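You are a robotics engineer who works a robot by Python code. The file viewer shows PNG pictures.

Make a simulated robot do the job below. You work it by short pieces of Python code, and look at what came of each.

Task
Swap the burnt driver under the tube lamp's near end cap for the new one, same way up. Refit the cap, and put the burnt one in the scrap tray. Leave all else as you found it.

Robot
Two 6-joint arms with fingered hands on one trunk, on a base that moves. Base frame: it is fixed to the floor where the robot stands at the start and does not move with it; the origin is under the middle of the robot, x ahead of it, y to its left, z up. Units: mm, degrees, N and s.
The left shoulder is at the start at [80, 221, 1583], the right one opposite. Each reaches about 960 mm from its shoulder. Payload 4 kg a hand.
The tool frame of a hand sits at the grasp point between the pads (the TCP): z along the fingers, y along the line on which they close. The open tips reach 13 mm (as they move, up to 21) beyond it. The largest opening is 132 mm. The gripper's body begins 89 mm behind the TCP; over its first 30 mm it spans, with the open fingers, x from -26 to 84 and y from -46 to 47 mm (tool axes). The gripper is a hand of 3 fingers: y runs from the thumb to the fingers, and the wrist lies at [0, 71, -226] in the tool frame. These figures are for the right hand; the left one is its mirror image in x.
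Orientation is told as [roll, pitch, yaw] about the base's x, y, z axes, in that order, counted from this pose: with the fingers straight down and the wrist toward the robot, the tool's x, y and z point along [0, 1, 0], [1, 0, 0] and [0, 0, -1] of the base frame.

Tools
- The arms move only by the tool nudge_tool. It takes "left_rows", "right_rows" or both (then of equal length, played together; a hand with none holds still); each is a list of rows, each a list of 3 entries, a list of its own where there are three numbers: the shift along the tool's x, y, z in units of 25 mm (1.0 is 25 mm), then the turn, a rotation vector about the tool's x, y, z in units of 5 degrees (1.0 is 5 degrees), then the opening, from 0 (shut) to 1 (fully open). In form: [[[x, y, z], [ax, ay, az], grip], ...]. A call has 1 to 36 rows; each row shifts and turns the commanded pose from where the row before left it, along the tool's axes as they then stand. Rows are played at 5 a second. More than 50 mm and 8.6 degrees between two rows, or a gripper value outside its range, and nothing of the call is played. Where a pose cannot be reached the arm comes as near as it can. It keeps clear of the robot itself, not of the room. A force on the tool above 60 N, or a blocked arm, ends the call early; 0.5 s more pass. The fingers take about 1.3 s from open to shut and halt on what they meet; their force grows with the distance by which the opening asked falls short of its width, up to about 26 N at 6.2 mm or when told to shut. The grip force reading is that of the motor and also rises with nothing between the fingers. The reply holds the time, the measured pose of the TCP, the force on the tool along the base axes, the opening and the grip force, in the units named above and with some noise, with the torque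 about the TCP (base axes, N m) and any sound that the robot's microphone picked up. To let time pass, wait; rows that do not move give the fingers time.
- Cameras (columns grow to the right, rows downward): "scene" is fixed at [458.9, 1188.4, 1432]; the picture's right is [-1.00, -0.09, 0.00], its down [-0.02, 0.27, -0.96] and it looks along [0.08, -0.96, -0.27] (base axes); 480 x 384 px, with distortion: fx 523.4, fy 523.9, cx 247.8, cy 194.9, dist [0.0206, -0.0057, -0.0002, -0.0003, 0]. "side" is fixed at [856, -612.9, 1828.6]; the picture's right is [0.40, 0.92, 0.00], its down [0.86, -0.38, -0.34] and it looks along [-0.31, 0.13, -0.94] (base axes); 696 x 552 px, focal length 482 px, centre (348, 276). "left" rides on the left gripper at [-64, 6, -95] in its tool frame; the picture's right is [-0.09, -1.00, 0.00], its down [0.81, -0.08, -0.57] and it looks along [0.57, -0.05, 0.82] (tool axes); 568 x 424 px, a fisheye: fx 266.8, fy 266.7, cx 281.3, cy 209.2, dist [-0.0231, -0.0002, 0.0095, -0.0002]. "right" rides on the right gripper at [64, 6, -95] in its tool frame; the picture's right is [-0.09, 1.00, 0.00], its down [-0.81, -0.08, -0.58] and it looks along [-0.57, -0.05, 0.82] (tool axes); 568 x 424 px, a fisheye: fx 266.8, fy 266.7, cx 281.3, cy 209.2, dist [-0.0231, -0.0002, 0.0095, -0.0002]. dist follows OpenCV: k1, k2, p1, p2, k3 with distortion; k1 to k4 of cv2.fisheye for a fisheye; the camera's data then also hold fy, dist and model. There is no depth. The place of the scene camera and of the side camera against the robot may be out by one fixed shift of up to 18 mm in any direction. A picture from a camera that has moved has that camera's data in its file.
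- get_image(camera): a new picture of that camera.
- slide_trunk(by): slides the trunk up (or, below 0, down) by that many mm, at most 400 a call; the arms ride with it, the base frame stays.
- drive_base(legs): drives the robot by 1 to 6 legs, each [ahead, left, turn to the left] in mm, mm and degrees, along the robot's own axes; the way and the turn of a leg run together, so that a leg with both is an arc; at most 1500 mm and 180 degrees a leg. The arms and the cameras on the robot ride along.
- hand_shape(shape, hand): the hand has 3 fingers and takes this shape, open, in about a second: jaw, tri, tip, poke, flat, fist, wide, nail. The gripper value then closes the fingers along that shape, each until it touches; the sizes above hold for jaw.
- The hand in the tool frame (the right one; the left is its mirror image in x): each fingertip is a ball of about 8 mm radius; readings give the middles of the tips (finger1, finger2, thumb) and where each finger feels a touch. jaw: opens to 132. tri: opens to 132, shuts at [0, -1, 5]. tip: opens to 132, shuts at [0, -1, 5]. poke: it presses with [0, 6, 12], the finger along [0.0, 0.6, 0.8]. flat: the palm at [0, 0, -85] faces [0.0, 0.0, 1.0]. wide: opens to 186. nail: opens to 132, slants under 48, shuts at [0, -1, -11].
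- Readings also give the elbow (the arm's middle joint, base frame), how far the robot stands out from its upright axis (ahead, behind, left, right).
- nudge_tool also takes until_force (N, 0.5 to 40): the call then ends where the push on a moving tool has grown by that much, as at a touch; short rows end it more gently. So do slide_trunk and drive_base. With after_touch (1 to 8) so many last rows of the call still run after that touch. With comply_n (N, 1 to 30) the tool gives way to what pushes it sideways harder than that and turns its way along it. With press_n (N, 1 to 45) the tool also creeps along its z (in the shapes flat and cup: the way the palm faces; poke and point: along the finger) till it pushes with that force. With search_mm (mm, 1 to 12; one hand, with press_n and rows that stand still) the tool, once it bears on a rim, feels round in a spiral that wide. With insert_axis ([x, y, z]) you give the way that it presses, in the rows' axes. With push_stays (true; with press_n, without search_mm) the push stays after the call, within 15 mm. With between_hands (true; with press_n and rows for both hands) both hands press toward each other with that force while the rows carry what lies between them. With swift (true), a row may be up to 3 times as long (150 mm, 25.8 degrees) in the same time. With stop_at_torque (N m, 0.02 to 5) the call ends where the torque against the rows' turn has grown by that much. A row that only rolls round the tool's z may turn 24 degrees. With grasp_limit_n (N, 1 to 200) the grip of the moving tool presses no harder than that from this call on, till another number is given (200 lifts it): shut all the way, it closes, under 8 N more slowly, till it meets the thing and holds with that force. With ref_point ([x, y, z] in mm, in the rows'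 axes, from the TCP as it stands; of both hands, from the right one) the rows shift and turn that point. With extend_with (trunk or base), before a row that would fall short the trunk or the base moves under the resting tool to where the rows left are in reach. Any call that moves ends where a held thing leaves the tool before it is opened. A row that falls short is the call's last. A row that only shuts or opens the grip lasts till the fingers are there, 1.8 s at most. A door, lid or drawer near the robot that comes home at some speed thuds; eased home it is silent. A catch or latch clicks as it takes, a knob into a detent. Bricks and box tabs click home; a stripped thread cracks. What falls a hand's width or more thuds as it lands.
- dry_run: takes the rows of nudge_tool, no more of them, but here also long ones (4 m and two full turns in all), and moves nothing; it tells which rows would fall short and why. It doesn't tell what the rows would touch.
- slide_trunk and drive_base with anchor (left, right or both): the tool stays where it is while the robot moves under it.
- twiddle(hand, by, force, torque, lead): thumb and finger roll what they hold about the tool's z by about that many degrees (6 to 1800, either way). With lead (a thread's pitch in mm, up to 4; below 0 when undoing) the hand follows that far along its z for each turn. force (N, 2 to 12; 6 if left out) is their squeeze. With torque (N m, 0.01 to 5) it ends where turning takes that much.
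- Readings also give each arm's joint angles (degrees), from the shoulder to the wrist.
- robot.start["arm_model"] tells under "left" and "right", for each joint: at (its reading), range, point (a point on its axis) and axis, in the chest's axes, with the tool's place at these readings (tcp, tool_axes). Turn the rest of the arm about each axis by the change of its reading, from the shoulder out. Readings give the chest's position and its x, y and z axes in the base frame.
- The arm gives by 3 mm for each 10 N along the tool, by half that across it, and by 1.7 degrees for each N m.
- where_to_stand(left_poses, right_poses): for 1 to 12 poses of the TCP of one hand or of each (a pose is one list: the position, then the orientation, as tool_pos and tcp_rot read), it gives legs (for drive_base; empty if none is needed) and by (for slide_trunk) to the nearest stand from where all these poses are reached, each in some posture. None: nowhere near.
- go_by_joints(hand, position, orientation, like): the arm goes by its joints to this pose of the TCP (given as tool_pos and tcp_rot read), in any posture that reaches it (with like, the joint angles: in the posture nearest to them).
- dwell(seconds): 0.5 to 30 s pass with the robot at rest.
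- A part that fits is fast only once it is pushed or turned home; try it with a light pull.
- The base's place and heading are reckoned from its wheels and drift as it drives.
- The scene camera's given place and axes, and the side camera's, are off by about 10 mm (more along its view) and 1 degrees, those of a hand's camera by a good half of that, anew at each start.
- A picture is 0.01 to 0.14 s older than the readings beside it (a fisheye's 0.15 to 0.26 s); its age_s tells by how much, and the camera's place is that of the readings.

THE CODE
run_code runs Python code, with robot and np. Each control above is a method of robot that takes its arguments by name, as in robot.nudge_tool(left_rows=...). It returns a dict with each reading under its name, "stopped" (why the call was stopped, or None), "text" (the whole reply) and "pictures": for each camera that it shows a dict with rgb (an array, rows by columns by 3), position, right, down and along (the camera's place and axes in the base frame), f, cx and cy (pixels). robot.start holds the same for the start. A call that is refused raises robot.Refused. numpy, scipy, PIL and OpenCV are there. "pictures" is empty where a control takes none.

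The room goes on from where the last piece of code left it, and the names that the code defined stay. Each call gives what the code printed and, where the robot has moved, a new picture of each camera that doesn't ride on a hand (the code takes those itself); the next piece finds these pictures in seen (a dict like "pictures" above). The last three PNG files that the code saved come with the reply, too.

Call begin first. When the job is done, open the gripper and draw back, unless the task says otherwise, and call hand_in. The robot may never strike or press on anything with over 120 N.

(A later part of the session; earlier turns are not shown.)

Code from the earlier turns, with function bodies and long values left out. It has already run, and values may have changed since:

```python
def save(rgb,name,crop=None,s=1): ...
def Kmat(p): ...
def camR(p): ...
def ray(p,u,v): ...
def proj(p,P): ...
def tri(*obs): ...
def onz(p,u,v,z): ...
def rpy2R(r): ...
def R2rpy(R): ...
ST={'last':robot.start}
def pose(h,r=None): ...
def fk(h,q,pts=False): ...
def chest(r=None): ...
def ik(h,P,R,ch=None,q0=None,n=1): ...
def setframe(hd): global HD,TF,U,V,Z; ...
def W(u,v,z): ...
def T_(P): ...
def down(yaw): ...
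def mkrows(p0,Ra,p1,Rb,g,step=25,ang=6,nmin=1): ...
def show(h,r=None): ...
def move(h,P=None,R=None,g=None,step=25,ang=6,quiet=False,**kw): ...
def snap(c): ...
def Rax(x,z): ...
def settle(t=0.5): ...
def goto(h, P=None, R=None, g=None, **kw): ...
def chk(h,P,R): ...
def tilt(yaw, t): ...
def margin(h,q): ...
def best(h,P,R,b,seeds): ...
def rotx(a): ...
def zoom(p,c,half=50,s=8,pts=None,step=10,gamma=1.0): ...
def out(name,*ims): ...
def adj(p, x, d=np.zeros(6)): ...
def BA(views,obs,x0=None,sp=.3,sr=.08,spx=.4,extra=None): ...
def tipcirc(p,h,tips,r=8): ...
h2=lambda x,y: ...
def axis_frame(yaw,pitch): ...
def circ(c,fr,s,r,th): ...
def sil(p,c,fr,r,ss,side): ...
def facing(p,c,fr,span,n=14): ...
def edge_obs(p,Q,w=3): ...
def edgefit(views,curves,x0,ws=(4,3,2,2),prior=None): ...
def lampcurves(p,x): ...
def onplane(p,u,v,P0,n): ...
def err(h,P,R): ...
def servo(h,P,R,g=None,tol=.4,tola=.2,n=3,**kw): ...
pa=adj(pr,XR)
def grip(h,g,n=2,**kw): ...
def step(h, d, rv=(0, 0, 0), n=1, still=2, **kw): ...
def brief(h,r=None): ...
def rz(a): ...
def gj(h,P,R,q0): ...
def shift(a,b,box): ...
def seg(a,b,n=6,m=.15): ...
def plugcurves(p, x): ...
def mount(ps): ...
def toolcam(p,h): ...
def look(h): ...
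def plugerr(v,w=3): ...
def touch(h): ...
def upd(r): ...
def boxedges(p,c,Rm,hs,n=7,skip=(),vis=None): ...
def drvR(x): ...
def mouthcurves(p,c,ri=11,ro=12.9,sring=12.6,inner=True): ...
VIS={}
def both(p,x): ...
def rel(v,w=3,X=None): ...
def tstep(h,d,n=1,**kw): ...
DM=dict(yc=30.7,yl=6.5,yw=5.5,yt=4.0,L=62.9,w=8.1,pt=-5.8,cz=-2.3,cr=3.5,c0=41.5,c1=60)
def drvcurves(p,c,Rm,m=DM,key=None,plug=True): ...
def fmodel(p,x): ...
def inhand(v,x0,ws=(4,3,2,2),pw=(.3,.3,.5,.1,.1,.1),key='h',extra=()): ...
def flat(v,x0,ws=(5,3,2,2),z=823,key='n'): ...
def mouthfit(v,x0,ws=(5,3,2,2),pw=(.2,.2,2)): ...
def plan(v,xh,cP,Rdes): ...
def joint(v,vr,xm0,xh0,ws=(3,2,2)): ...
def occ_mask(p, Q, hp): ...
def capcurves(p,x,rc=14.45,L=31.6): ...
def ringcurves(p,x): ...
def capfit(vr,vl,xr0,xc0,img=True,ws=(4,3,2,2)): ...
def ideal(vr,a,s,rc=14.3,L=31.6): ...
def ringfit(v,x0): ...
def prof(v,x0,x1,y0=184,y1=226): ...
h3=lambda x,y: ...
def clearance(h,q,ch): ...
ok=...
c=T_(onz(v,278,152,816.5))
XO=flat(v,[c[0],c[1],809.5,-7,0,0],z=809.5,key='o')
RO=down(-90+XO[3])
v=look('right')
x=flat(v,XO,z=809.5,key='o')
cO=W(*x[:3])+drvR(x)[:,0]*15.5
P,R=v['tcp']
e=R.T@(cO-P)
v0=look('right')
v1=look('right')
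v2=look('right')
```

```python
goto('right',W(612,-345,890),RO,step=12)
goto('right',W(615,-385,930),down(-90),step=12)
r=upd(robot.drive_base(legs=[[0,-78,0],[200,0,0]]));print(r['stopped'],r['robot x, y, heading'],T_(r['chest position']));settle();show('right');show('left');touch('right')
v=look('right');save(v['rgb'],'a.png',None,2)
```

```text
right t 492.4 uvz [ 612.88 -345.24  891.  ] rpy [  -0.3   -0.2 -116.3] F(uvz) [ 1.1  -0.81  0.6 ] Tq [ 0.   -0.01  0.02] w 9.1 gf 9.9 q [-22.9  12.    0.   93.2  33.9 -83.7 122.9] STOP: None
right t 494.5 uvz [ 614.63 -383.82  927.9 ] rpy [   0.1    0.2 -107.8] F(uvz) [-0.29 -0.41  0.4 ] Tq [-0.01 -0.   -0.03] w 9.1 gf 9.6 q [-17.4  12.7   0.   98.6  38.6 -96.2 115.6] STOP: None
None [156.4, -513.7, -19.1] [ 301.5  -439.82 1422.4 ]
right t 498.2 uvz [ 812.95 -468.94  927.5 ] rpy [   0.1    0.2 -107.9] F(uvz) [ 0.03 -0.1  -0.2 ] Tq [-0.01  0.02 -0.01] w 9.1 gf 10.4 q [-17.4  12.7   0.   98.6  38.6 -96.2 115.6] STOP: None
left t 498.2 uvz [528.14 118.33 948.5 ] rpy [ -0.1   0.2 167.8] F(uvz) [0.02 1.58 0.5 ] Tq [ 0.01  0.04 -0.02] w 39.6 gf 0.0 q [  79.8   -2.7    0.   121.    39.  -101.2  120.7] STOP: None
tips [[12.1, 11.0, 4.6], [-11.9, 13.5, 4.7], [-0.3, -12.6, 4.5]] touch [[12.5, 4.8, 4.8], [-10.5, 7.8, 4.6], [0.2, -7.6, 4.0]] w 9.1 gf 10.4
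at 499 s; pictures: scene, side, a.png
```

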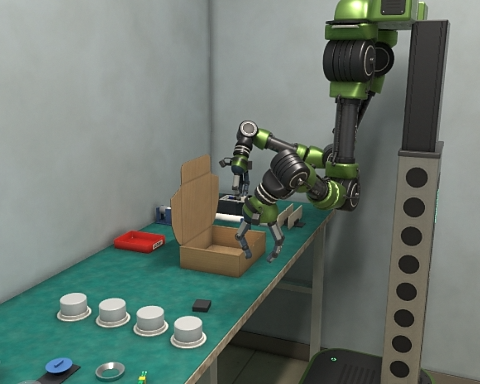

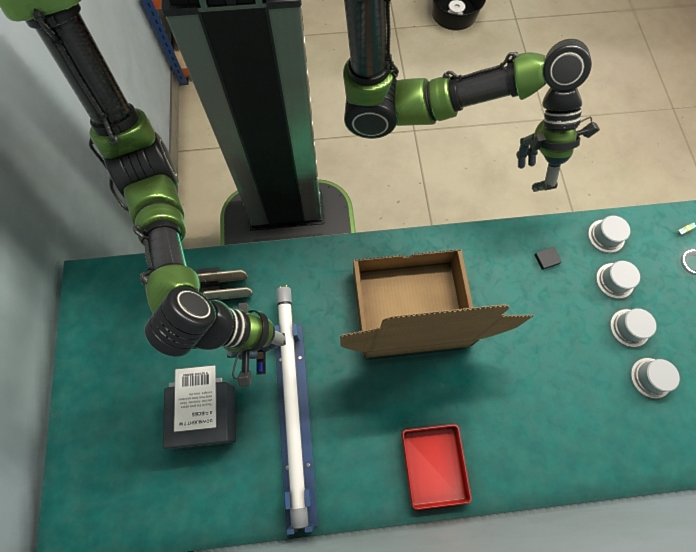

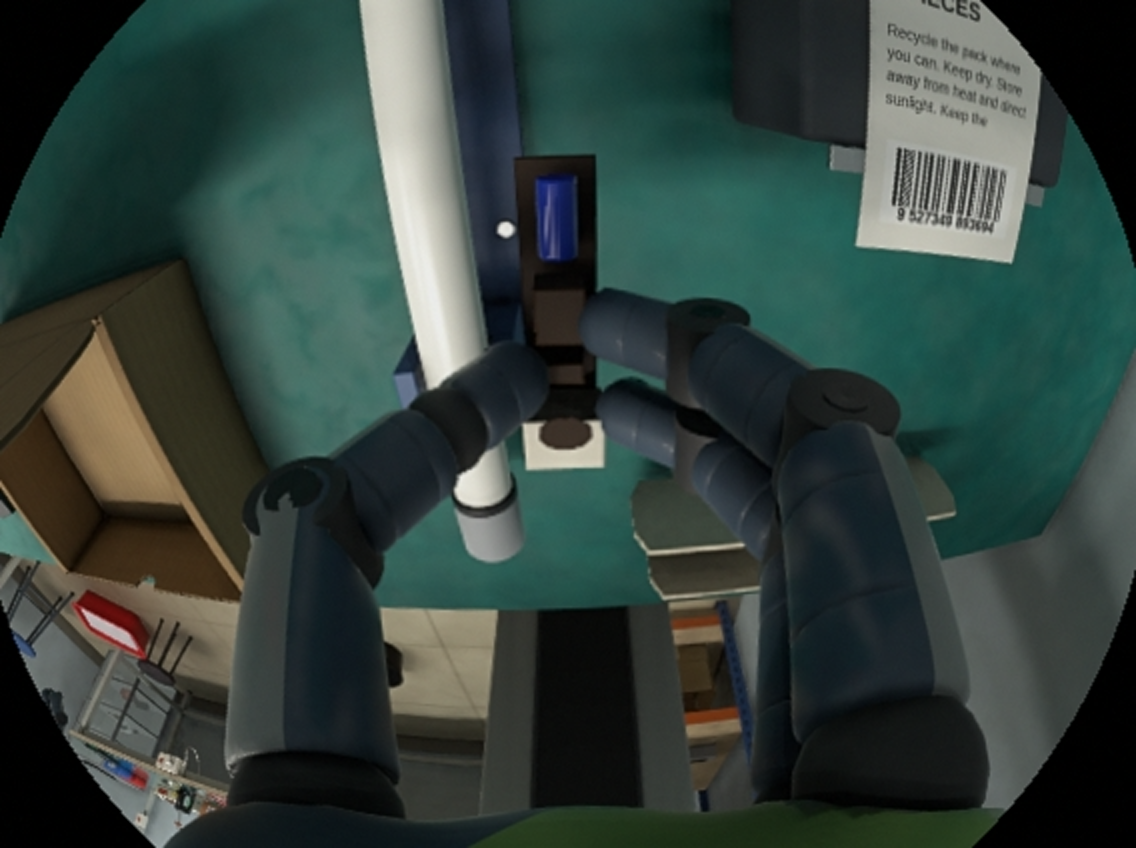

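```python
r=robot.dwell(seconds=0.5); upd(r)
print(r['text'][:2500])
import inspect
```

```text
t: 499.2
left_tool_pos: [539.3, -46.9, 948.4]
left_tcp_rot: [-0.1, 0.2, 167.8]
left_ft_force: [-0.3, 0.8, 0.1]
left_mean force: [-0.12, -0.12, 0.24]
left_wrist_torque: [-0.03, -0.02, 0.0]
left_grip_width: 39.6
left_gripper_force: 0.1
left_shape: tip
left_fingertips: [[-11.9, 27.8, 4.7], [12.2, 27.9, 5.1], [-0.3, -28.9, 4.1]]
left_joint angles: [79.8, -2.7, 0.0, 121.0, 39.0, -101.2, 120.7]
left_elbow: [310.9, -312.5, 1045.7]
right_tool_pos: [633.1, -692.8, 927.4]
right_tcp_rot: [0.1, 0.2, -107.9]
right_ft_force: [1.5, 0.3, 0.8]
right_mean force: [0.01, -0.38, 0.02]
right_wrist_torque: [-0.03, 0.01, 0.0]
right_grip_width: 9.1
right_gripper_force: 10.0
right_shape: jaw
right_fingertips: [[12.1, 11.0, 4.6], [-11.9, 13.5, 4.7], [-0.3, -12.6, 4.5]]
right_touch: [[12.3, 5.0, 5.4], [-10.5, 6.9, 5.3], [-0.1, -7.0, 4.7]]
right_joint angles: [-17.4, 12.7, 0.0, 98.6, 38.6, -96.2, 115.6]
right_elbow: [276.1, -750.1, 1065.7]
trunk travel left (down, up): [-675.0, 165.0]
robot x, y, heading: [156.4, -513.6, -19.1]
stands out: [601.0, 290.0, 653.0, 309.0]
chest position: [155.6, -511.3, 1422.6]
chest axes: [[0.9453, -0.3263, -0.0016], [0.3263, 0.9453, -0.0009], [0.0018, 0.0004, 1.0]]
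at 499 s; pictures: scene, side
```

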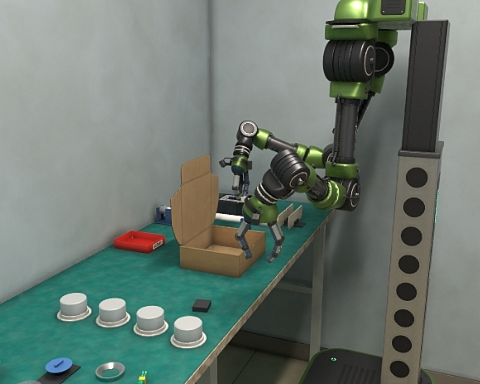

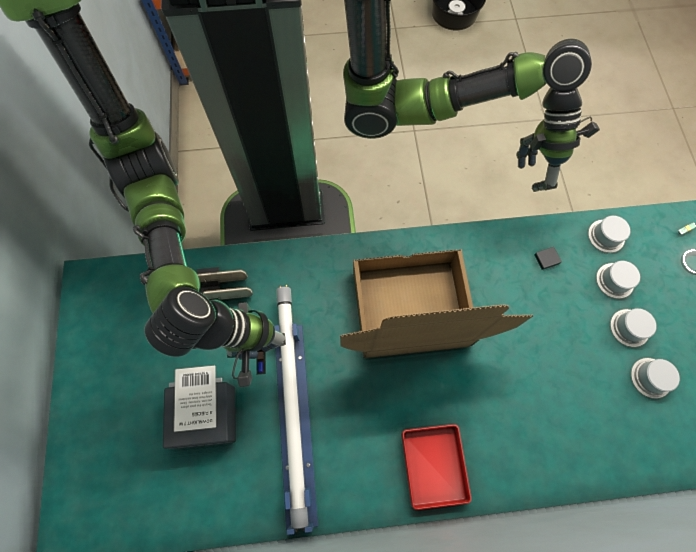

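```python
c,Rc=chest()
for h in ('left','right'):
    print(h,clearance(h,np.array(ST['last'][h+'_joint angles']),(c+195*Rc[:,0],Rc)))
r=upd(robot.drive_base(legs=[[120,0,0]],until_force=8)); print(r['stopped']); settle()
print(T_(chest()[0]).round(1)); brief('right'); brief('left')
```

```text
left {'upper': 179, 'fore': 147, 'hand': 92, 'cam': 167, 'fing': 78, 'elbow': array([ 584., -205., 1046.]), 'wrist': array([ 648.,  108., 1174.])}
right {'upper': 282, 'fore': 217, 'hand': 175, 'cam': 254, 'fing': 165, 'elbow': array([ 684., -633., 1066.]), 'wrist': array([1003., -542., 1155.])}
None
[ 424.9 -444.  1422.6]
[ 934.9 -472.1  927.2] F [-0.3 -0.1 -0.2] Tq [-0.   -0.02  0.  ] w 9.0 None []
[649.6 114.3 948.4] F [0.3 0.1 0.2] Tq [ 0.03 -0.    0.05] w 39.6 None []
at 503 s; pictures: scene, side
```

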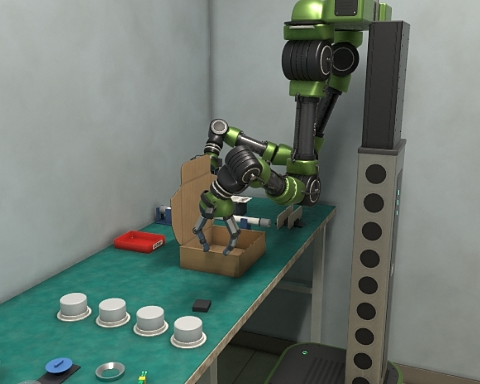

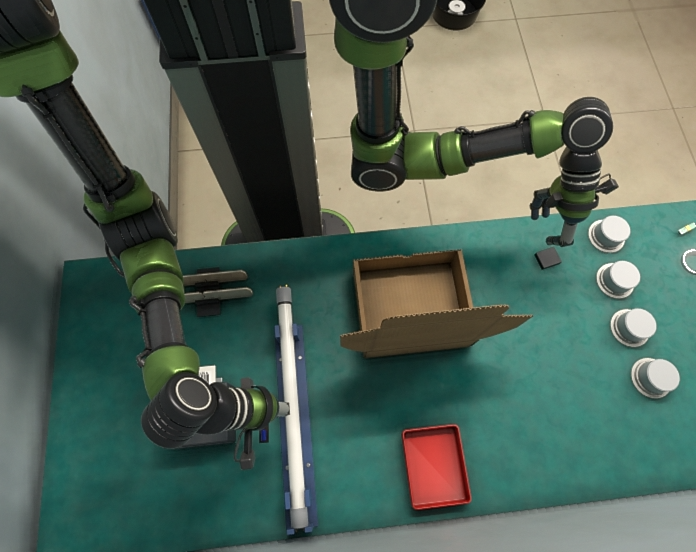

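```python
r=upd(robot.drive_base(legs=[[75,0,0]],until_force=8)); print(r['stopped']); settle()
print(T_(chest()[0]).round(1), ST['last']['robot x, y, heading']); brief('right'); brief('left')
q=np.array(ST['last']['right_joint angles'])
for (u,v,z,t) in [(1020,-400,935,3),(1030,-320,935,8),(1035,-240,930,12),(1040,-160,920,15),(1040,-160,820,15),(1040,-160,820,10),(1040,-160,820,5),(1035,-165,820,20)]:
    q,e=ik('right',W(u,v,z),down(-90)@rotx(t),q0=q); print((u,v,z,t),q.round(),round(e,1),clearance('right',q,chest()))
p=look('right'); save(p['rgb'],'a.png')
```

```text
None
[ 500.1 -447.  1422.7] [336.7, -576.9, -19.0]
[1009.5 -474.   927.9] F [ 0.2 -0.  -0.1] Tq [ 0.   -0.01  0.02] w 9.0 None []
[725.4 110.9 949.2] F [ 0.3  0.2 -0.1] Tq [ 0.01 -0.01  0.02] w 39.6 None []
(1020, -400, 935, 3) [-24.  18.   0.  92.  39. -90. 119.] 0.0 {'upper': 252, 'fore': 183, 'hand': 153, 'cam': 238, 'fing': 140, 'elbow': array([ 710., -610., 1078.]), 'wrist': array([1020., -483., 1157.])}
(1030, -320, 935, 8) [-30.  23.   0.  83.  42. -81. 121.] 0.0 {'upper': 221, 'fore': 147, 'hand': 144, 'cam': 232, 'fing': 132, 'elbow': array([ 731., -582., 1093.]), 'wrist': array([1030., -422., 1148.])}
(1035, -240, 930, 12) [-35.  29.   0.  71.  44. -71. 120.] 0.0 {'upper': 189, 'fore': 112, 'hand': 147, 'cam': 236, 'fing': 137, 'elbow': array([ 750., -548., 1115.]), 'wrist': array([1035., -356., 1136.])}
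(1040, -160, 920, 15) [-41.  38.   0.  53.  48. -59. 116.] 0.0 {'upper': 160, 'fore': 89, 'hand': 152, 'cam': 241, 'fing': 142, 'elbow': array([ 774., -503., 1153.]), 'wrist': array([1040., -287., 1120.])}
(1040, -160, 820, 15) [-41.  50.   0.  12.  68. -43.  85.] 4.8 {'upper': 160, 'fore': 76, 'hand': 146, 'cam': 237, 'fing': 138, 'elbow': array([ 813., -470., 1213.]), 'wrist': array([1034., -289., 1021.])}
(1040, -160, 820, 10) [-42.  51.   0.  12.  60. -42.  92.] 7.8 {'upper': 156, 'fore': 75, 'hand': 143, 'cam': 235, 'fing': 136, 'elbow': array([ 811., -462., 1219.]), 'wrist': array([1031., -274., 1032.])}
(1040, -160, 820, 5) [-43.  52.   0.  12.  52. -41.  99.] 12.2 {'upper': 151, 'fore': 66, 'hand': 138, 'cam': 232, 'fing': 132, 'elbow': array([ 808., -454., 1224.]), 'wrist': array([1026., -259., 1042.])}
(1035, -165, 820, 20) [-39.  45.   0.  20.  72. -46.  83.] 0.0 {'upper': 164, 'fore': 72, 'hand': 147, 'cam': 236, 'fing': 137, 'elbow': array([ 802., -488., 1186.]), 'wrist': array([1035., -309., 1008.])}
at 506 s; pictures: scene, side, a.png
```

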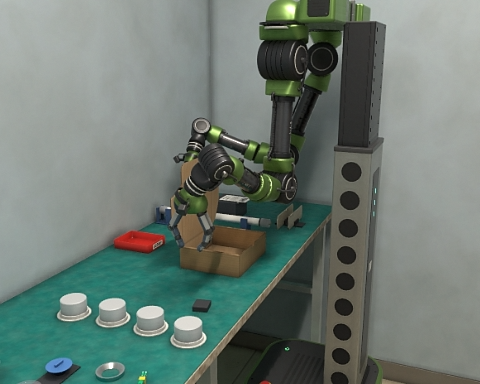

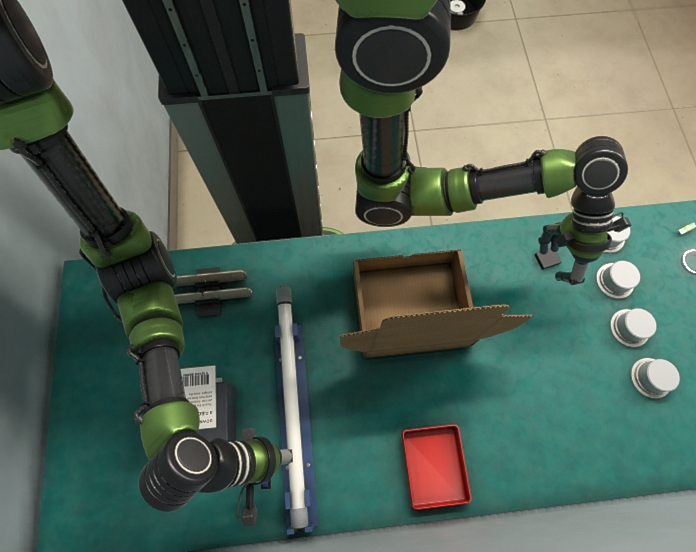

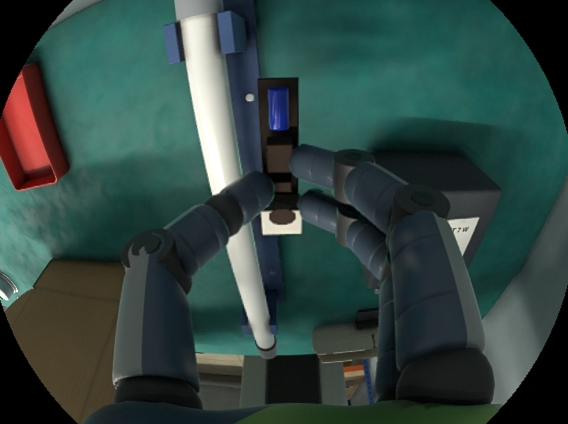

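```python
c,Rc=chest()
for dz in (-30,-50,-70):
    ch=(c+np.array([0,0,dz]),Rc)
    q=np.array(ST['last']['right_joint angles']); print('dz',dz)
    for (u,v,z,t) in [(1030,-320,930,5),(1035,-240,920,8),(1040,-165,900,10),(1040,-165,820,10),(1040,-165,820,5)]:
        q,e=ik('right',W(u,v,z),down(-90)@rotx(t),ch=ch,q0=q); print((u,v,z,t),q.round(),round(e,1),clearance('right',q,ch))
    print('left',clearance('left',np.array(ST['last']['left_joint angles']),ch))
```

```text
dz -30
(1030, -320, 930, 5) [-31.  25.   0.  85.  38. -85. 124.] 0.0 {'upper': 207, 'fore': 135, 'hand': 143, 'cam': 232, 'fing': 132, 'elbow': array([ 738., -574., 1069.]), 'wrist': array([1030., -410., 1148.])}
(1035, -240, 920, 8) [-37.  31.   0.  72.  39. -75. 124.] 0.0 {'upper': 172, 'fore': 98, 'hand': 147, 'cam': 236, 'fing': 137, 'elbow': array([ 756., -538., 1092.]), 'wrist': array([1035., -342., 1133.])}
(1040, -165, 900, 10) [-42.  40.   0.  53.  41. -63. 121.] 0.0 {'upper': 141, 'fore': 73, 'hand': 152, 'cam': 241, 'fing': 142, 'elbow': array([ 777., -495., 1130.]), 'wrist': array([1040., -274., 1110.])}
(1040, -165, 820, 10) [-42.  45.   0.  30.  50. -50. 105.] 0.0 {'upper': 139, 'fore': 59, 'hand': 152, 'cam': 241, 'fing': 142, 'elbow': array([ 795., -479., 1156.]), 'wrist': array([1040., -274., 1030.])}
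(1040, -165, 820, 5) [-43.  50.   0.  21.  46. -48. 107.] 0.0 {'upper': 142, 'fore': 66, 'hand': 152, 'cam': 241, 'fing': 142, 'elbow': array([ 805., -461., 1183.]), 'wrist': array([1040., -255., 1039.])}
left {'upper': 176, 'fore': 143, 'hand': 85, 'cam': 163, 'fing': 74, 'elbow': array([ 587., -207., 1016.]), 'wrist': array([ 651.,  106., 1144.])}
dz -50
(1030, -320, 930, 5) [-31.  26.   0.  87.  38. -87. 126.] 0.0 {'upper': 201, 'fore': 132, 'hand': 143, 'cam': 232, 'fing': 132, 'elbow': array([ 742., -572., 1052.]), 'wrist': array([1030., -410., 1148.])}
(1035, -240, 920, 8) [-37.  32.   0.  75.  39. -77. 126.] 0.0 {'upper': 166, 'fore': 94, 'hand': 147, 'cam': 236, 'fing': 137, 'elbow': array([ 758., -536., 1074.]), 'wrist': array([1035., -342., 1133.])}
(1040, -165, 900, 10) [-42.  40.   0.  57.  40. -65. 123.] 0.0 {'upper': 133, 'fore': 66, 'hand': 152, 'cam': 241, 'fing': 142, 'elbow': array([ 776., -495., 1109.]), 'wrist': array([1040., -274., 1110.])}
(1040, -165, 820, 10) [-42.  43.   0.  38.  47. -54. 111.] 0.0 {'upper': 129, 'fore': 50, 'hand': 152, 'cam': 241, 'fing': 142, 'elbow': array([ 786., -487., 1123.]), 'wrist': array([1040., -274., 1030.])}
(1040, -165, 820, 5) [-43.  46.   0.  33.  41. -54. 114.] 0.0 {'upper': 124, 'fore': 50, 'hand': 152, 'cam': 241, 'fing': 142, 'elbow': array([ 793., -472., 1141.]), 'wrist': array([1040., -255., 1039.])}
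left {'upper': 176, 'fore': 143, 'hand': 85, 'cam': 163, 'fing': 74, 'elbow': array([ 587., -207.,  996.]), 'wrist': array([ 651.,  106., 1124.])}
dz -70
(1030, -320, 930, 5) [-31.  27.   0.  89.  38. -90. 128.] 0.0 {'upper': 197, 'fore': 129, 'hand': 143, 'cam': 232, 'fing': 132, 'elbow': array([ 747., -569., 1035.]), 'wrist': array([1030., -410., 1148.])}
(1035, -240, 920, 8) [-37.  32.   0.  77.  38. -79. 128.] 0.0 {'upper': 161, 'fore': 90, 'hand': 147, 'cam': 236, 'fing': 137, 'elbow': array([ 761., -534., 1057.]), 'wrist': array([1035., -342., 1133.])}
(1040, -165, 900, 10) [-42.  40.   0.  60.  39. -68. 125.] 0.0 {'upper': 126, 'fore': 59, 'hand': 152, 'cam': 241, 'fing': 142, 'elbow': array([ 777., -495., 1090.]), 'wrist': array([1040., -274., 1110.])}
(1040, -165, 820, 10) [-42.  41.   0.  44.  45. -57. 115.] 0.0 {'upper': 123, 'fore': 44, 'hand': 152, 'cam': 241, 'fing': 142, 'elbow': array([ 781., -491., 1096.]), 'wrist': array([1040., -274., 1030.])}
(1040, -165, 820, 5) [-43.  44.   0.  40.  39. -58. 118.] 0.0 {'upper': 115, 'fore': 41, 'hand': 152, 'cam': 241, 'fing': 142, 'elbow': array([ 787., -477., 1111.]), 'wrist': array([1040., -255., 1039.])}
left {'upper': 176, 'fore': 139, 'hand': 85, 'cam': 163, 'fing': 74, 'elbow': array([ 587., -207.,  976.]), 'wrist': array([ 651.,  106., 1104.])}
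at 506 s; pictures: none, as the robot has not moved
```

```python
r=step('right',(0,0,35),n=3); brief('right')
r=upd(robot.slide_trunk(by=-30)); settle(); brief('right'); brief('left'); print(T_(chest()[0]).round(1))
P=W(1030,-320,932); R=down(-90)@rotx(5)
if chk('right',P,R):
    r=goto('right',P,R,until_force=6)
print(clearance('right',np.array(ST['last']['right_joint angles']),chest()), T_(ST['last']['right_elbow']).round())
p=look('right'); save(p['rgb'],'a.png')
```

```text
[1008.3 -474.3  963.7] F [-0.1  0.1  0.1] Tq [ 0.   -0.01  0.02] w 9.0 None []
[1009.3 -474.2  934.1] F [-0.3  0.1 -0.3] Tq [-0.02  0.04 -0.03] w 8.7 None []
[726.  111.1 919.3] F [ 0.1 -0.1  0.2] Tq [0.01 0.   0.01] w 39.6 None []
[ 499.9 -445.5 1395. ]
right t 515.7 uvz [1030.14 -320.52  930.9 ] rpy [   0.1    5.1 -107.7] F(uvz) [ 0.05 -1.14  0.7 ] Tq [-0.    0.01  0.01] w 8.7 gf 9.8 q [-31.1  24.3   0.   85.8  38.  -84.8 125. ] STOP: None
{'upper': 206, 'fore': 134, 'hand': 141, 'cam': 229, 'fing': 130, 'elbow': array([ 736., -573., 1070.]), 'wrist': array([1026., -408., 1152.])} [ 735. -576. 1070.]
at 516 s; pictures: scene, side, a.png
```

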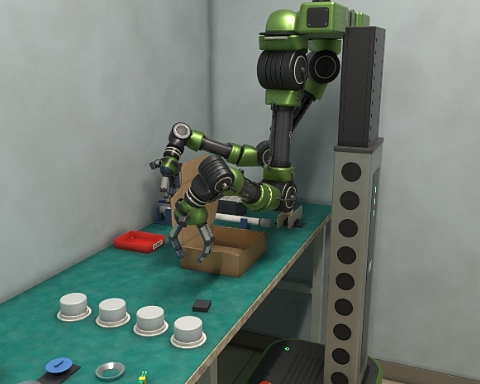

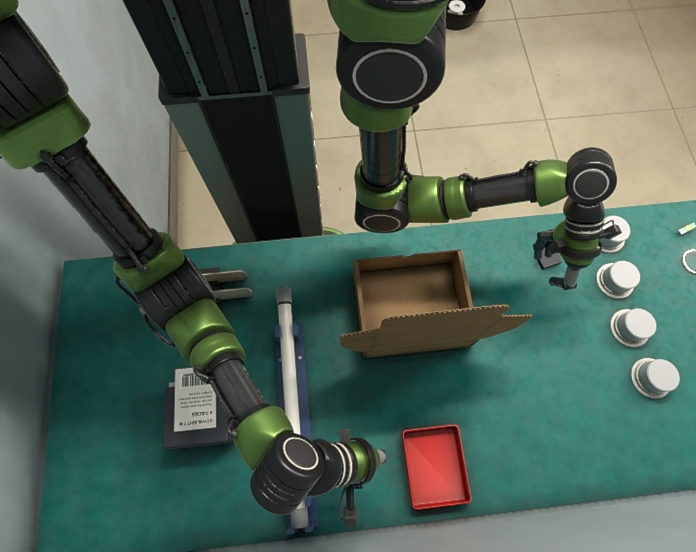

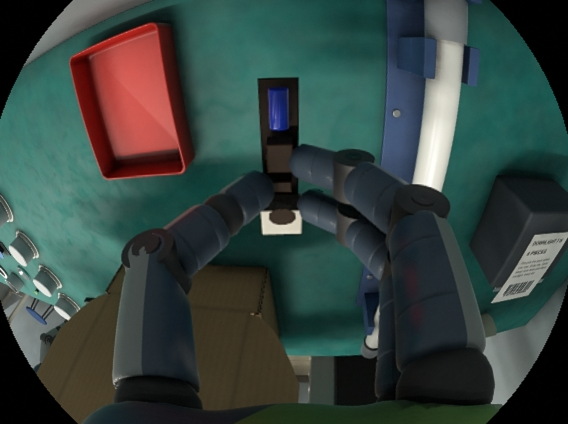

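```python
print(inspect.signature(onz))
for c in [(72,56),(155,22),(186,172),(104,178)]:
    print(c,T_(onz(p,c,829)).round())
p1=p
P=W(1035,-240,915); R=down(-90)@rotx(7)
if chk('right',P,R):
    r=goto('right',P,R,until_force=6)
print(clearance('right',np.array(ST['last']['right_joint angles']),chest()), T_(ST['last']['right_elbow']).round())
p=look('right'); save(p['rgb'],'a.png')
```

```text
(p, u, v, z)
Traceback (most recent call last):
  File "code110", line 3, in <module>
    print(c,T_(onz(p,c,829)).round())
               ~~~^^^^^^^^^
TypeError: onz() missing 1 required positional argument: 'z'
at 516 s; pictures: none, as the robot has not moved
```

```python
for c in [(72,56),(155,22),(186,172),(104,178)]:
    print(c,T_(onz(p,c[0],c[1],829)).round())
p1=p
P=W(1035,-240,915); R=down(-90)@rotx(7)
if chk('right',P,R):
    r=goto('right',P,R,until_force=6)
print(clearance('right',np.array(ST['last']['right_joint angles']),chest()), T_(ST['last']['right_elbow']).round())
p=look('right'); save(p['rgb'],'a.png')
```

```text
(72, 56) [1132. -121.  829.]
(155, 22) [1129. -221.  829.]
(186, 172) [ 993. -220.  829.]
(104, 178) [ 996. -113.  829.]
right t 520.5 uvz [1035.49 -239.51  915.2 ] rpy [   0.     6.8 -107.3] F(uvz) [-0.66  0.1   0.1 ] Tq [-0.02 -0.02 -0.02] w 8.7 gf 10.1 q [-37.2  31.2   0.   71.4  38.2 -74.7 124.4] STOP: None
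{'upper': 169, 'fore': 94, 'hand': 145, 'cam': 234, 'fing': 135, 'elbow': array([ 756., -533., 1095.]), 'wrist': array([1034., -334., 1132.])} [ 755. -539. 1096.]
at 521 s; pictures: scene, side, a.png
```

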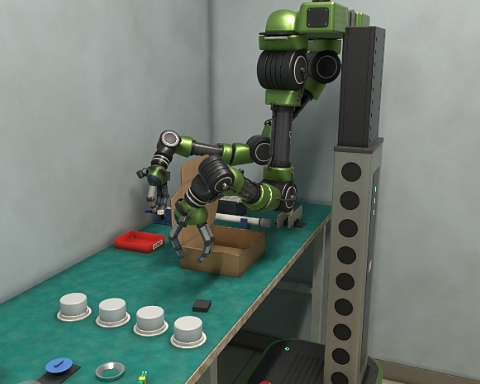

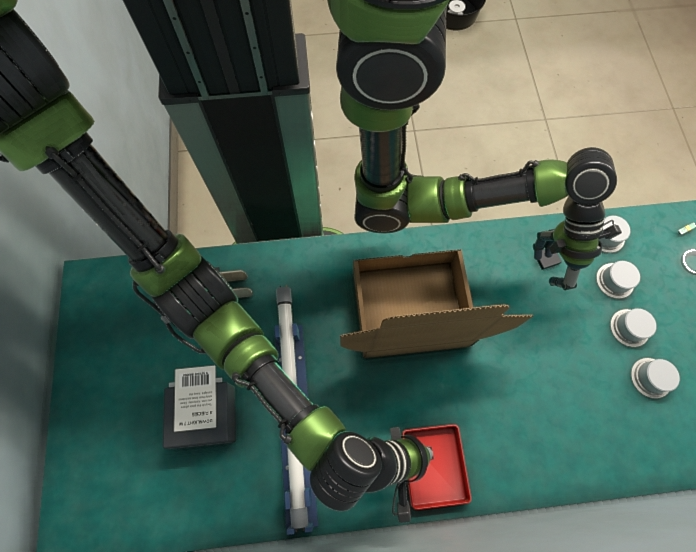

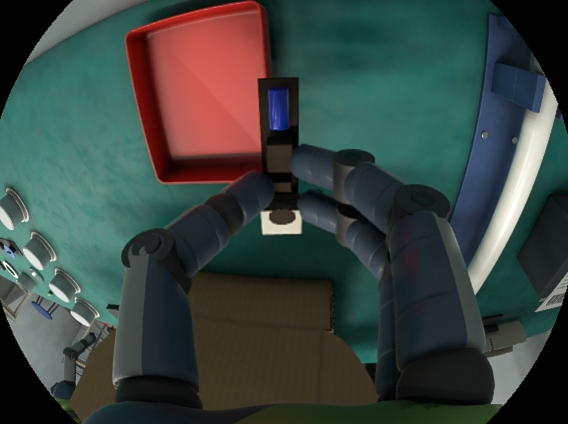

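```python
for c in [(127,36),(261,2),(160,183)]:
    print(c,T_(onz(p,c[0],c[1],829)).round())
P=W(1037,-165,880); R=down(-90)@rotx(6)
q,e=ik('right',P,R); print(q.round(),e,clearance('right',q,chest()))
q,e=ik('right',W(1037,-165,815),R,q0=q); print(q.round(),e,clearance('right',q,chest()))
if chk('right',P,R):
    r=goto('right',P,R,until_force=5)
print(clearance('right',np.array(ST['last']['right_joint angles']),chest()), T_(ST['last']['right_elbow']).round())
p=look('right'); save(p['rgb'],'a.png')
```

```text
(127, 36) [1128. -117.  829.]
(261, 2) [1128. -223.  829.]
(160, 183) [ 994. -113.  829.]
[-43.  41.   0.  48.  38. -61. 121.] 5.085479337922562e-13 {'upper': 137, 'fore': 66, 'hand': 149, 'cam': 238, 'fing': 139, 'elbow': array([ 780., -483., 1140.]), 'wrist': array([1037., -259., 1097.])}
[-43.  48.   0.  24.  47. -48. 106.] 4.915404098801886e-13 {'upper': 139, 'fore': 59, 'hand': 149, 'cam': 238, 'fing': 139, 'elbow': array([ 801., -465., 1174.]), 'wrist': array([1037., -259., 1032.])}
right t 525.3 uvz [1036.71 -164.32  880.6 ] rpy [   0.     6.2 -107.8] F(uvz) [-0.53  0.36  0.5 ] Tq [ 0.01 -0.04  0.02] w 8.7 gf 10.0 q [-43.   41.2   0.   48.7  38.1 -61.1 121.4] STOP: None
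{'upper': 137, 'fore': 64, 'hand': 146, 'cam': 235, 'fing': 136, 'elbow': array([ 778., -484., 1138.]), 'wrist': array([1034., -258., 1099.])} [ 778. -487. 1138.]
at 526 s; pictures: scene, side, a.png
```

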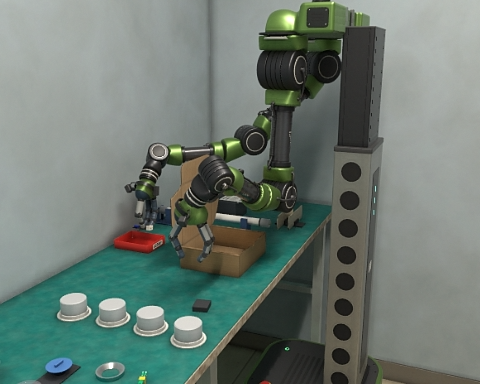

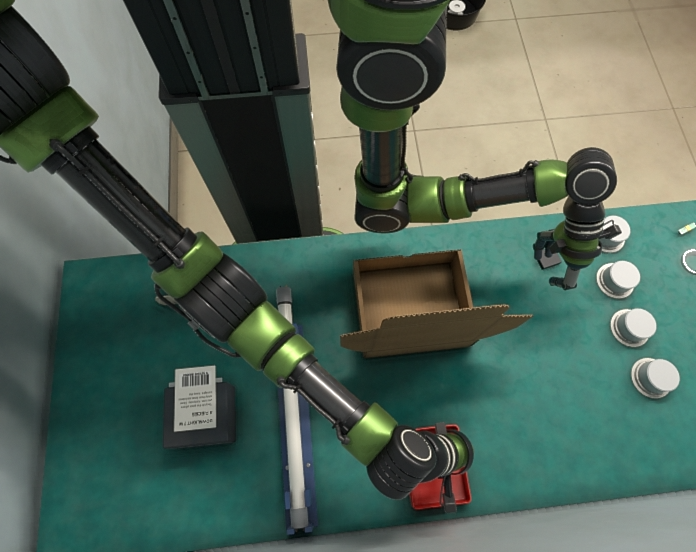

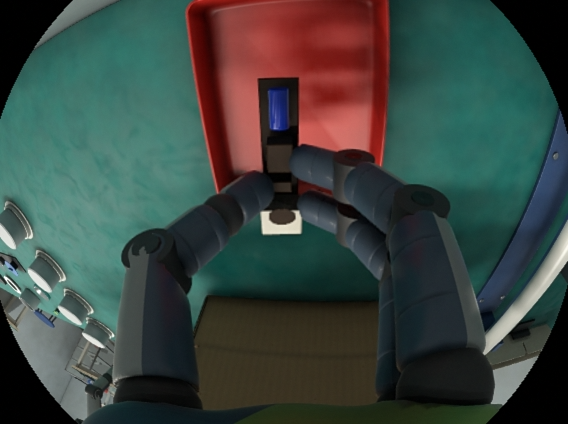

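```python
r=goto('right',W(1040,-165,840),down(-90)@rotx(5),step=8,until_force=2.5)
p=look('right'); save(p['rgb'],'a.png',s=2) if False else save(p['rgb'],'a.png')
print(clearance('right',np.array(ST['last']['right_joint angles']),chest()))
```

```text
right t 529.2 uvz [1039.77 -167.02  840.9 ] rpy [   0.1    5.1 -107.8] F(uvz) [-0.15  0.48  0.  ] Tq [ 0.   -0.04  0.  ] w 8.7 gf 10.0 q [-43.   44.8   0.   35.5  40.7 -54.1 114.8] STOP: None
{'upper': 136, 'fore': 60, 'hand': 149, 'cam': 239, 'fing': 140, 'elbow': array([ 789., -474., 1156.]), 'wrist': array([1037., -255., 1060.])}
at 530 s; pictures: scene, side, a.png
```

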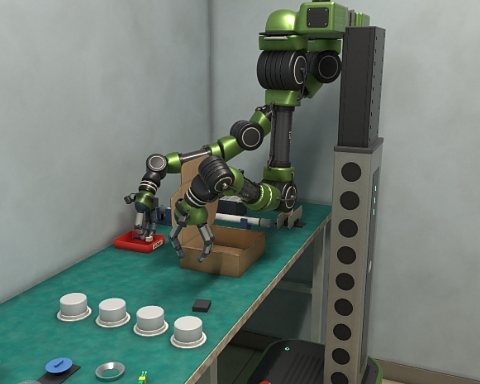

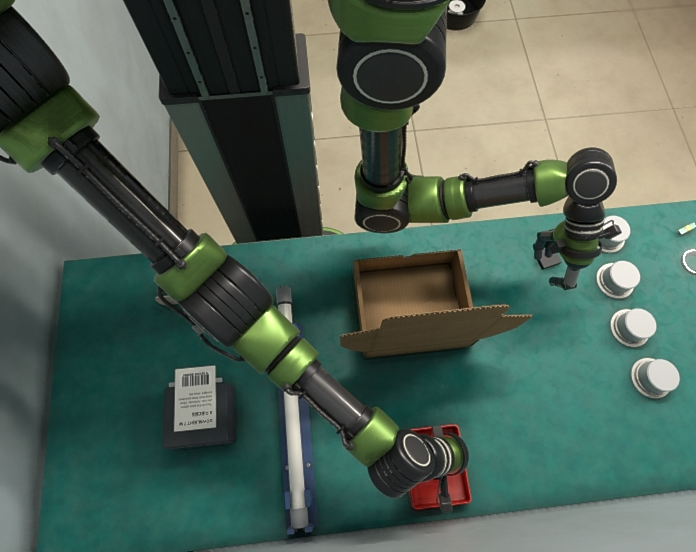

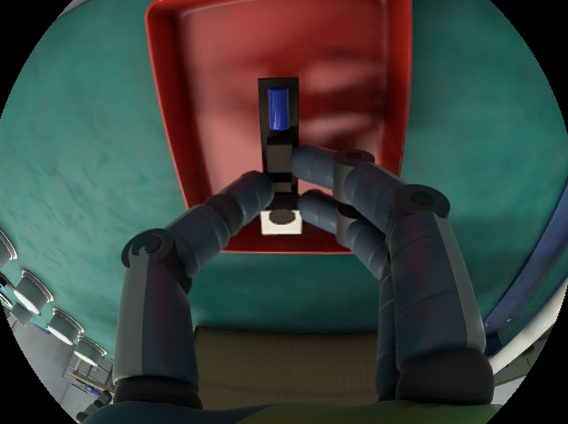

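```python
r=step('right',(0,0,-14),n=7,still=0,until_force=2); brief('right')
if not r['stopped']:
    r=step('right',(0,0,-12),n=12,still=0,until_force=1.5); brief('right')
settle(); show('right'); print(ST['last']['right_touch'], ST['last']['right_mean force'])
p=look('right'); save(p['rgb'],'a.png')
```

```text
[1040.4 -164.7  826.5] F [-0.6 -0.8  0.8] Tq [-0.04 -0.02 -0.01] w 8.7 None []
[1039.9 -166.2  819.7] F [-0.1  1.2 -0.2] Tq [ 0.    0.02 -0.01] w 9.3 stopped in row 9 (right hand): the force on the tool changed by as much as was asked; the commanded pose now lies on the row's line, as far along as the tool got []
right t 534.4 uvz [1039.88 -166.36  819.7 ] rpy [   0.1    5.1 -107.8] F(uvz) [0.26 0.5  0.2 ] Tq [0.   0.03 0.  ] w 9.3 gf 10.2 q [-43.1  47.6   0.   26.6  43.9 -49.6 109.7] STOP: None
[[12.0, 4.5, 4.6], [-10.6, 7.1, 4.9], [0.7, -6.8, 5.6]] [0.22, 0.43, 1.3]
at 535 s; pictures: scene, side, a.png
```

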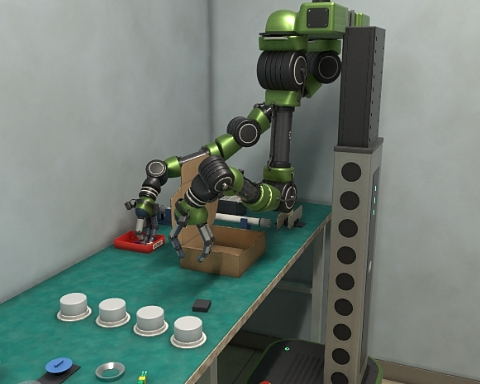

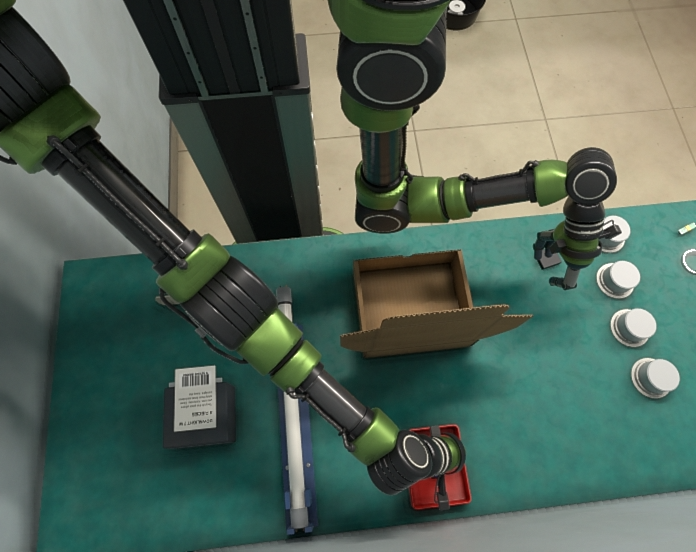

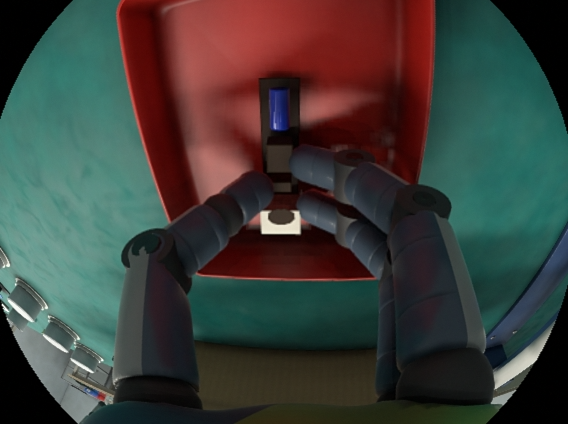

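```python
r=grip('right',0.12,n=3); brief('right')
r=grip('right',0.2,n=4); brief('right'); print(ST['last']['right_touch'])
pa=look('right')
r=step('right',(0,0,20),n=5); brief('right')
pb=look('right')
r=step('right',(0,0,50),n=5); brief('right')
pc=look('right')
out('a.png',pa['rgb'],pb['rgb'],pc['rgb'])
```

```text
[1039.9 -167.1  820. ] F [0.1 0.2 0.4] Tq [ 0.    0.   -0.01] w 15.6 None []
[1039.9 -167.1  820. ] F [-0.1  0.   0.1] Tq [-0.01 -0.01 -0.03] w 25.9 None []
Traceback (most recent call last):
  File "code115", line 2, in <module>
    r=grip('right',0.2,n=4); brief('right'); print(ST['last']['right_touch'])
                                                   ~~~~~~~~~~^^^^^^^^^^^^^^^
KeyError: 'right_touch'
at 538 s; pictures: scene, side
```

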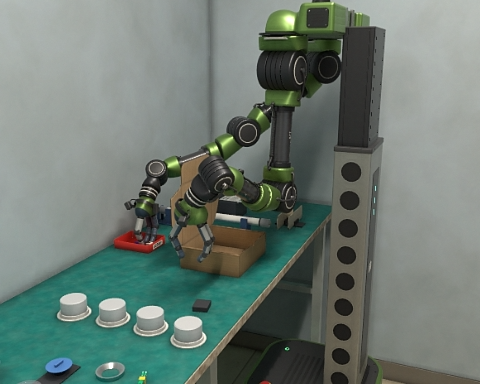

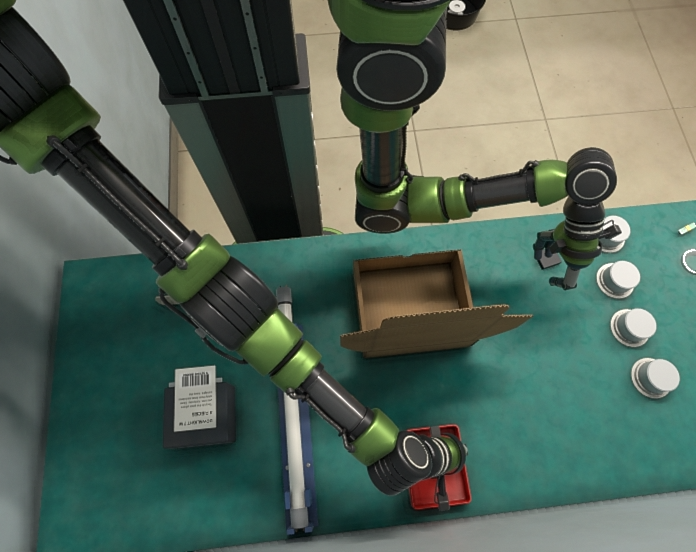

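```python
pa=look('right')
r=step('right',(0,0,20),n=5); brief('right')
pb=look('right')
r=step('right',(0,0,50),n=5); brief('right')
pc=look('right')
out('a.png',pa['rgb'],pb['rgb'],pc['rgb'])
```

```text
[1040.9 -166.2  840.5] F [-0.1  0.   0.2] Tq [ 0.02  0.02 -0.02] w 26.1 None []
[1039.8 -165.9  889.3] F [-0.3 -0.1  0.6] Tq [-0.02  0.   -0.03] w 26.1 None []
at 542 s; pictures: scene, side, a.png
```

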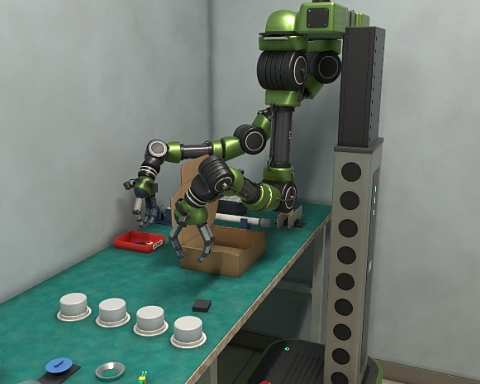

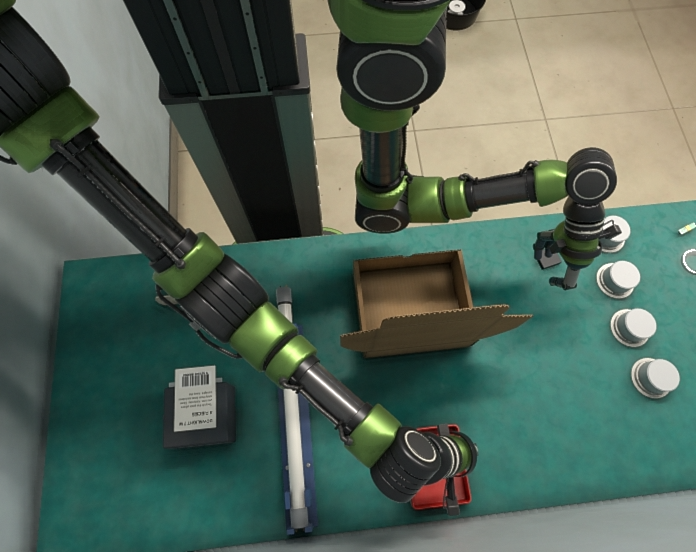

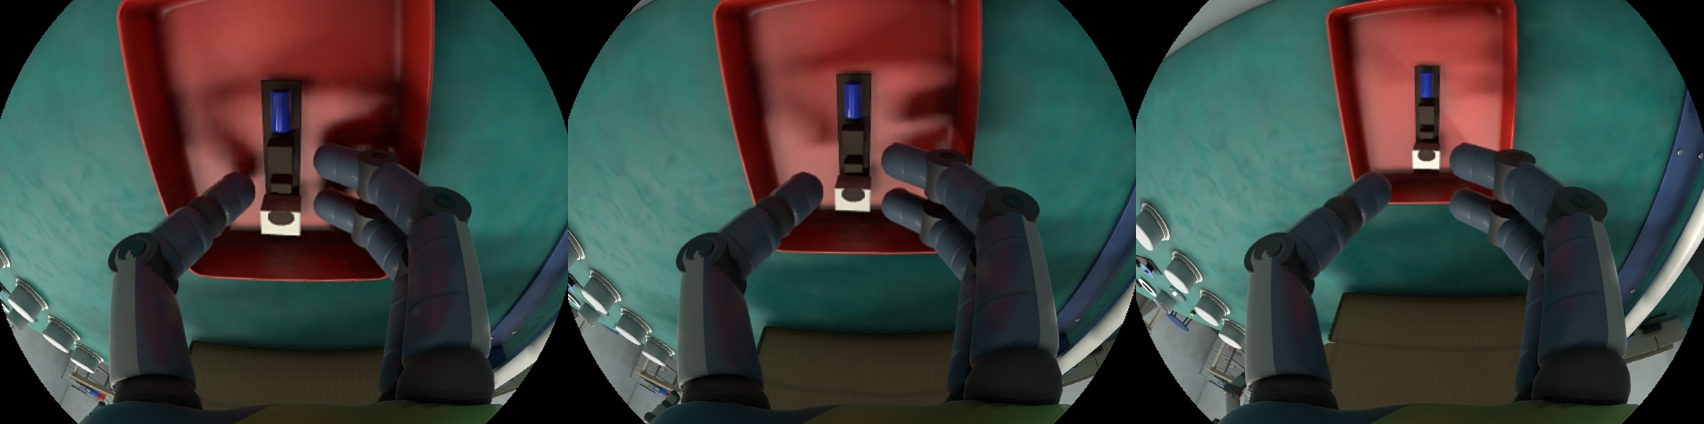

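```python
for (u,v,z,t) in [(1035,-240,925,6),(1025,-340,945,3),(1005,-480,960,0)]:
    P=W(u,v,z); R=down(-90)@rotx(t)
    if not chk('right',P,R): break
    r=goto('right',P,R,until_force=6)
    if r['stopped']: break
else:
    r=upd(robot.slide_trunk(by=30)); settle(); brief('right'); brief('left')
c,Rc=chest()
for d in (0,100,200,300,400):
    print(d,[clearance(h,np.array(ST['last'][h+'_joint angles']),(c-d*Rc[:,0],Rc)) for h in ('right',)])
```

```text
right t 546.4 uvz [1034.27 -240.95  926.3 ] rpy [  -0.1    5.5 -107.3] F(uvz) [ 0.54 -0.04 -0.1 ] Tq [0.01 0.03 0.04] w 26.1 gf 0.0 q [-37.6  32.    0.   72.7  36.6 -76.8 126.3] STOP: None
right t 551.5 uvz [1025.94 -339.06  946.  ] rpy [   0.1    3.5 -107.8] F(uvz) [0.92 0.08 0.7 ] Tq [ 0.02 -0.05  0.  ] w 26.1 gf 0.1 q [-30.2  23.7   0.   89.8  37.1 -89.1 126.4] STOP: None
right t 558.2 uvz [1004.28 -480.43  959.4 ] rpy [  -0.4    0.  -107.2] F(uvz) [-0.69  0.2   0.  ] Tq [-0.01 -0.   -0.03] w 26.1 gf 0.0 q [ -16.9   15.3    0.   105.7   40.1 -104.7  121.4] STOP: None
[1004.9 -481.6  990.6] F [ 0.2 -0.1 -0. ] Tq [-0.01  0.03 -0.01] w 26.1 None []
[724.4 112.6 948.4] F [ 0.1  0.1 -0. ] Tq [0.04 0.02 0.01] w 39.6 None []
0 [{'upper': 274, 'fore': 236, 'hand': 193, 'cam': 265, 'fing': 170, 'elbow': array([ 703., -633., 1073.]), 'wrist': array([1003., -550., 1218.])}]
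100 [{'upper': 321, 'fore': 231, 'hand': 136, 'cam': 192, 'fing': 109, 'elbow': array([ 603., -630., 1073.]), 'wrist': array([ 904., -547., 1218.])}]
200 [{'upper': 385, 'fore': 235, 'hand': 123, 'cam': 148, 'fing': 95, 'elbow': array([ 503., -627., 1073.]), 'wrist': array([ 804., -545., 1218.])}]
300 [{'upper': 460, 'fore': 259, 'hand': 161, 'cam': 154, 'fing': 137, 'elbow': array([ 403., -624., 1073.]), 'wrist': array([ 704., -542., 1218.])}]
400 [{'upper': 543, 'fore': 309, 'hand': 231, 'cam': 207, 'fing': 211, 'elbow': array([ 303., -622., 1073.]), 'wrist': array([ 604., -539., 1219.])}]
at 560 s; pictures: scene, side
```

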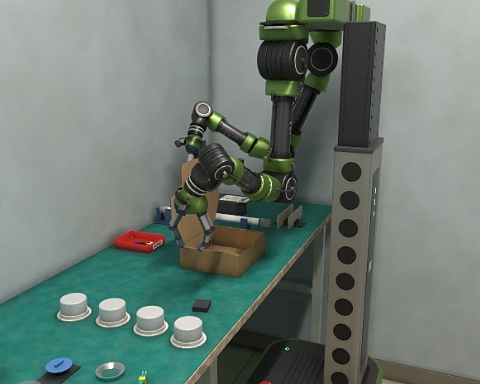

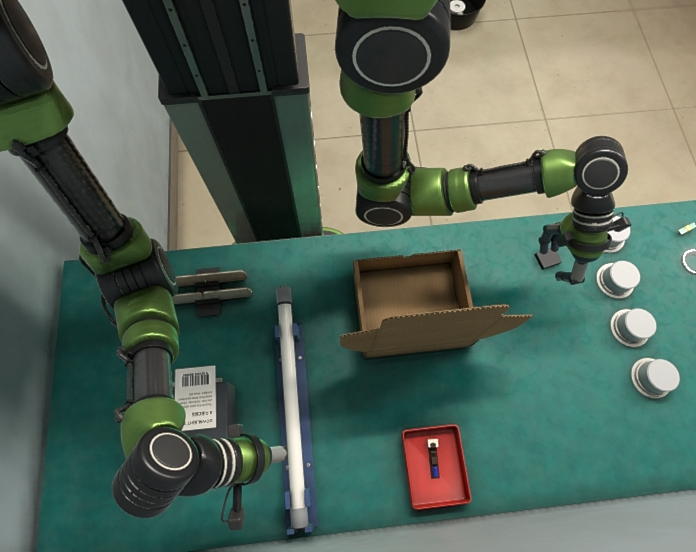

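```python
r=upd(robot.drive_base(legs=[[-330,0,0]],until_force=8)); print(r['stopped']); settle()
print(T_(chest()[0]).round(1)); brief('right'); brief('left')
r=grip('right',0.8,n=6); brief('right')
p=look('right')
c=proj(p,W(690,-418,853)); print(c)
c=np.array(c).ravel()
out('a.png',p['rgb'],zoom(p,c,half=45,s=6,step=1000))
```

```text
None
[ 162.7 -436.5 1423.2]
[ 667.5 -472.2  989.2] F [0.1 0.  0.1] Tq [-0.   -0.03  0.02] w 26.1 None []
[390.4 121.1 949.1] F [ 0.2 -0.1 -0.3] Tq [ 0.01  0.01 -0.02] w 39.6 None []
[ 667.6 -472.2  989.1] F [0.1 0.3 0. ] Tq [-0.03 -0.02 -0.01] w 106.3 None []
[218.21  94.25]
at 570 s; pictures: scene, side, a.png
```

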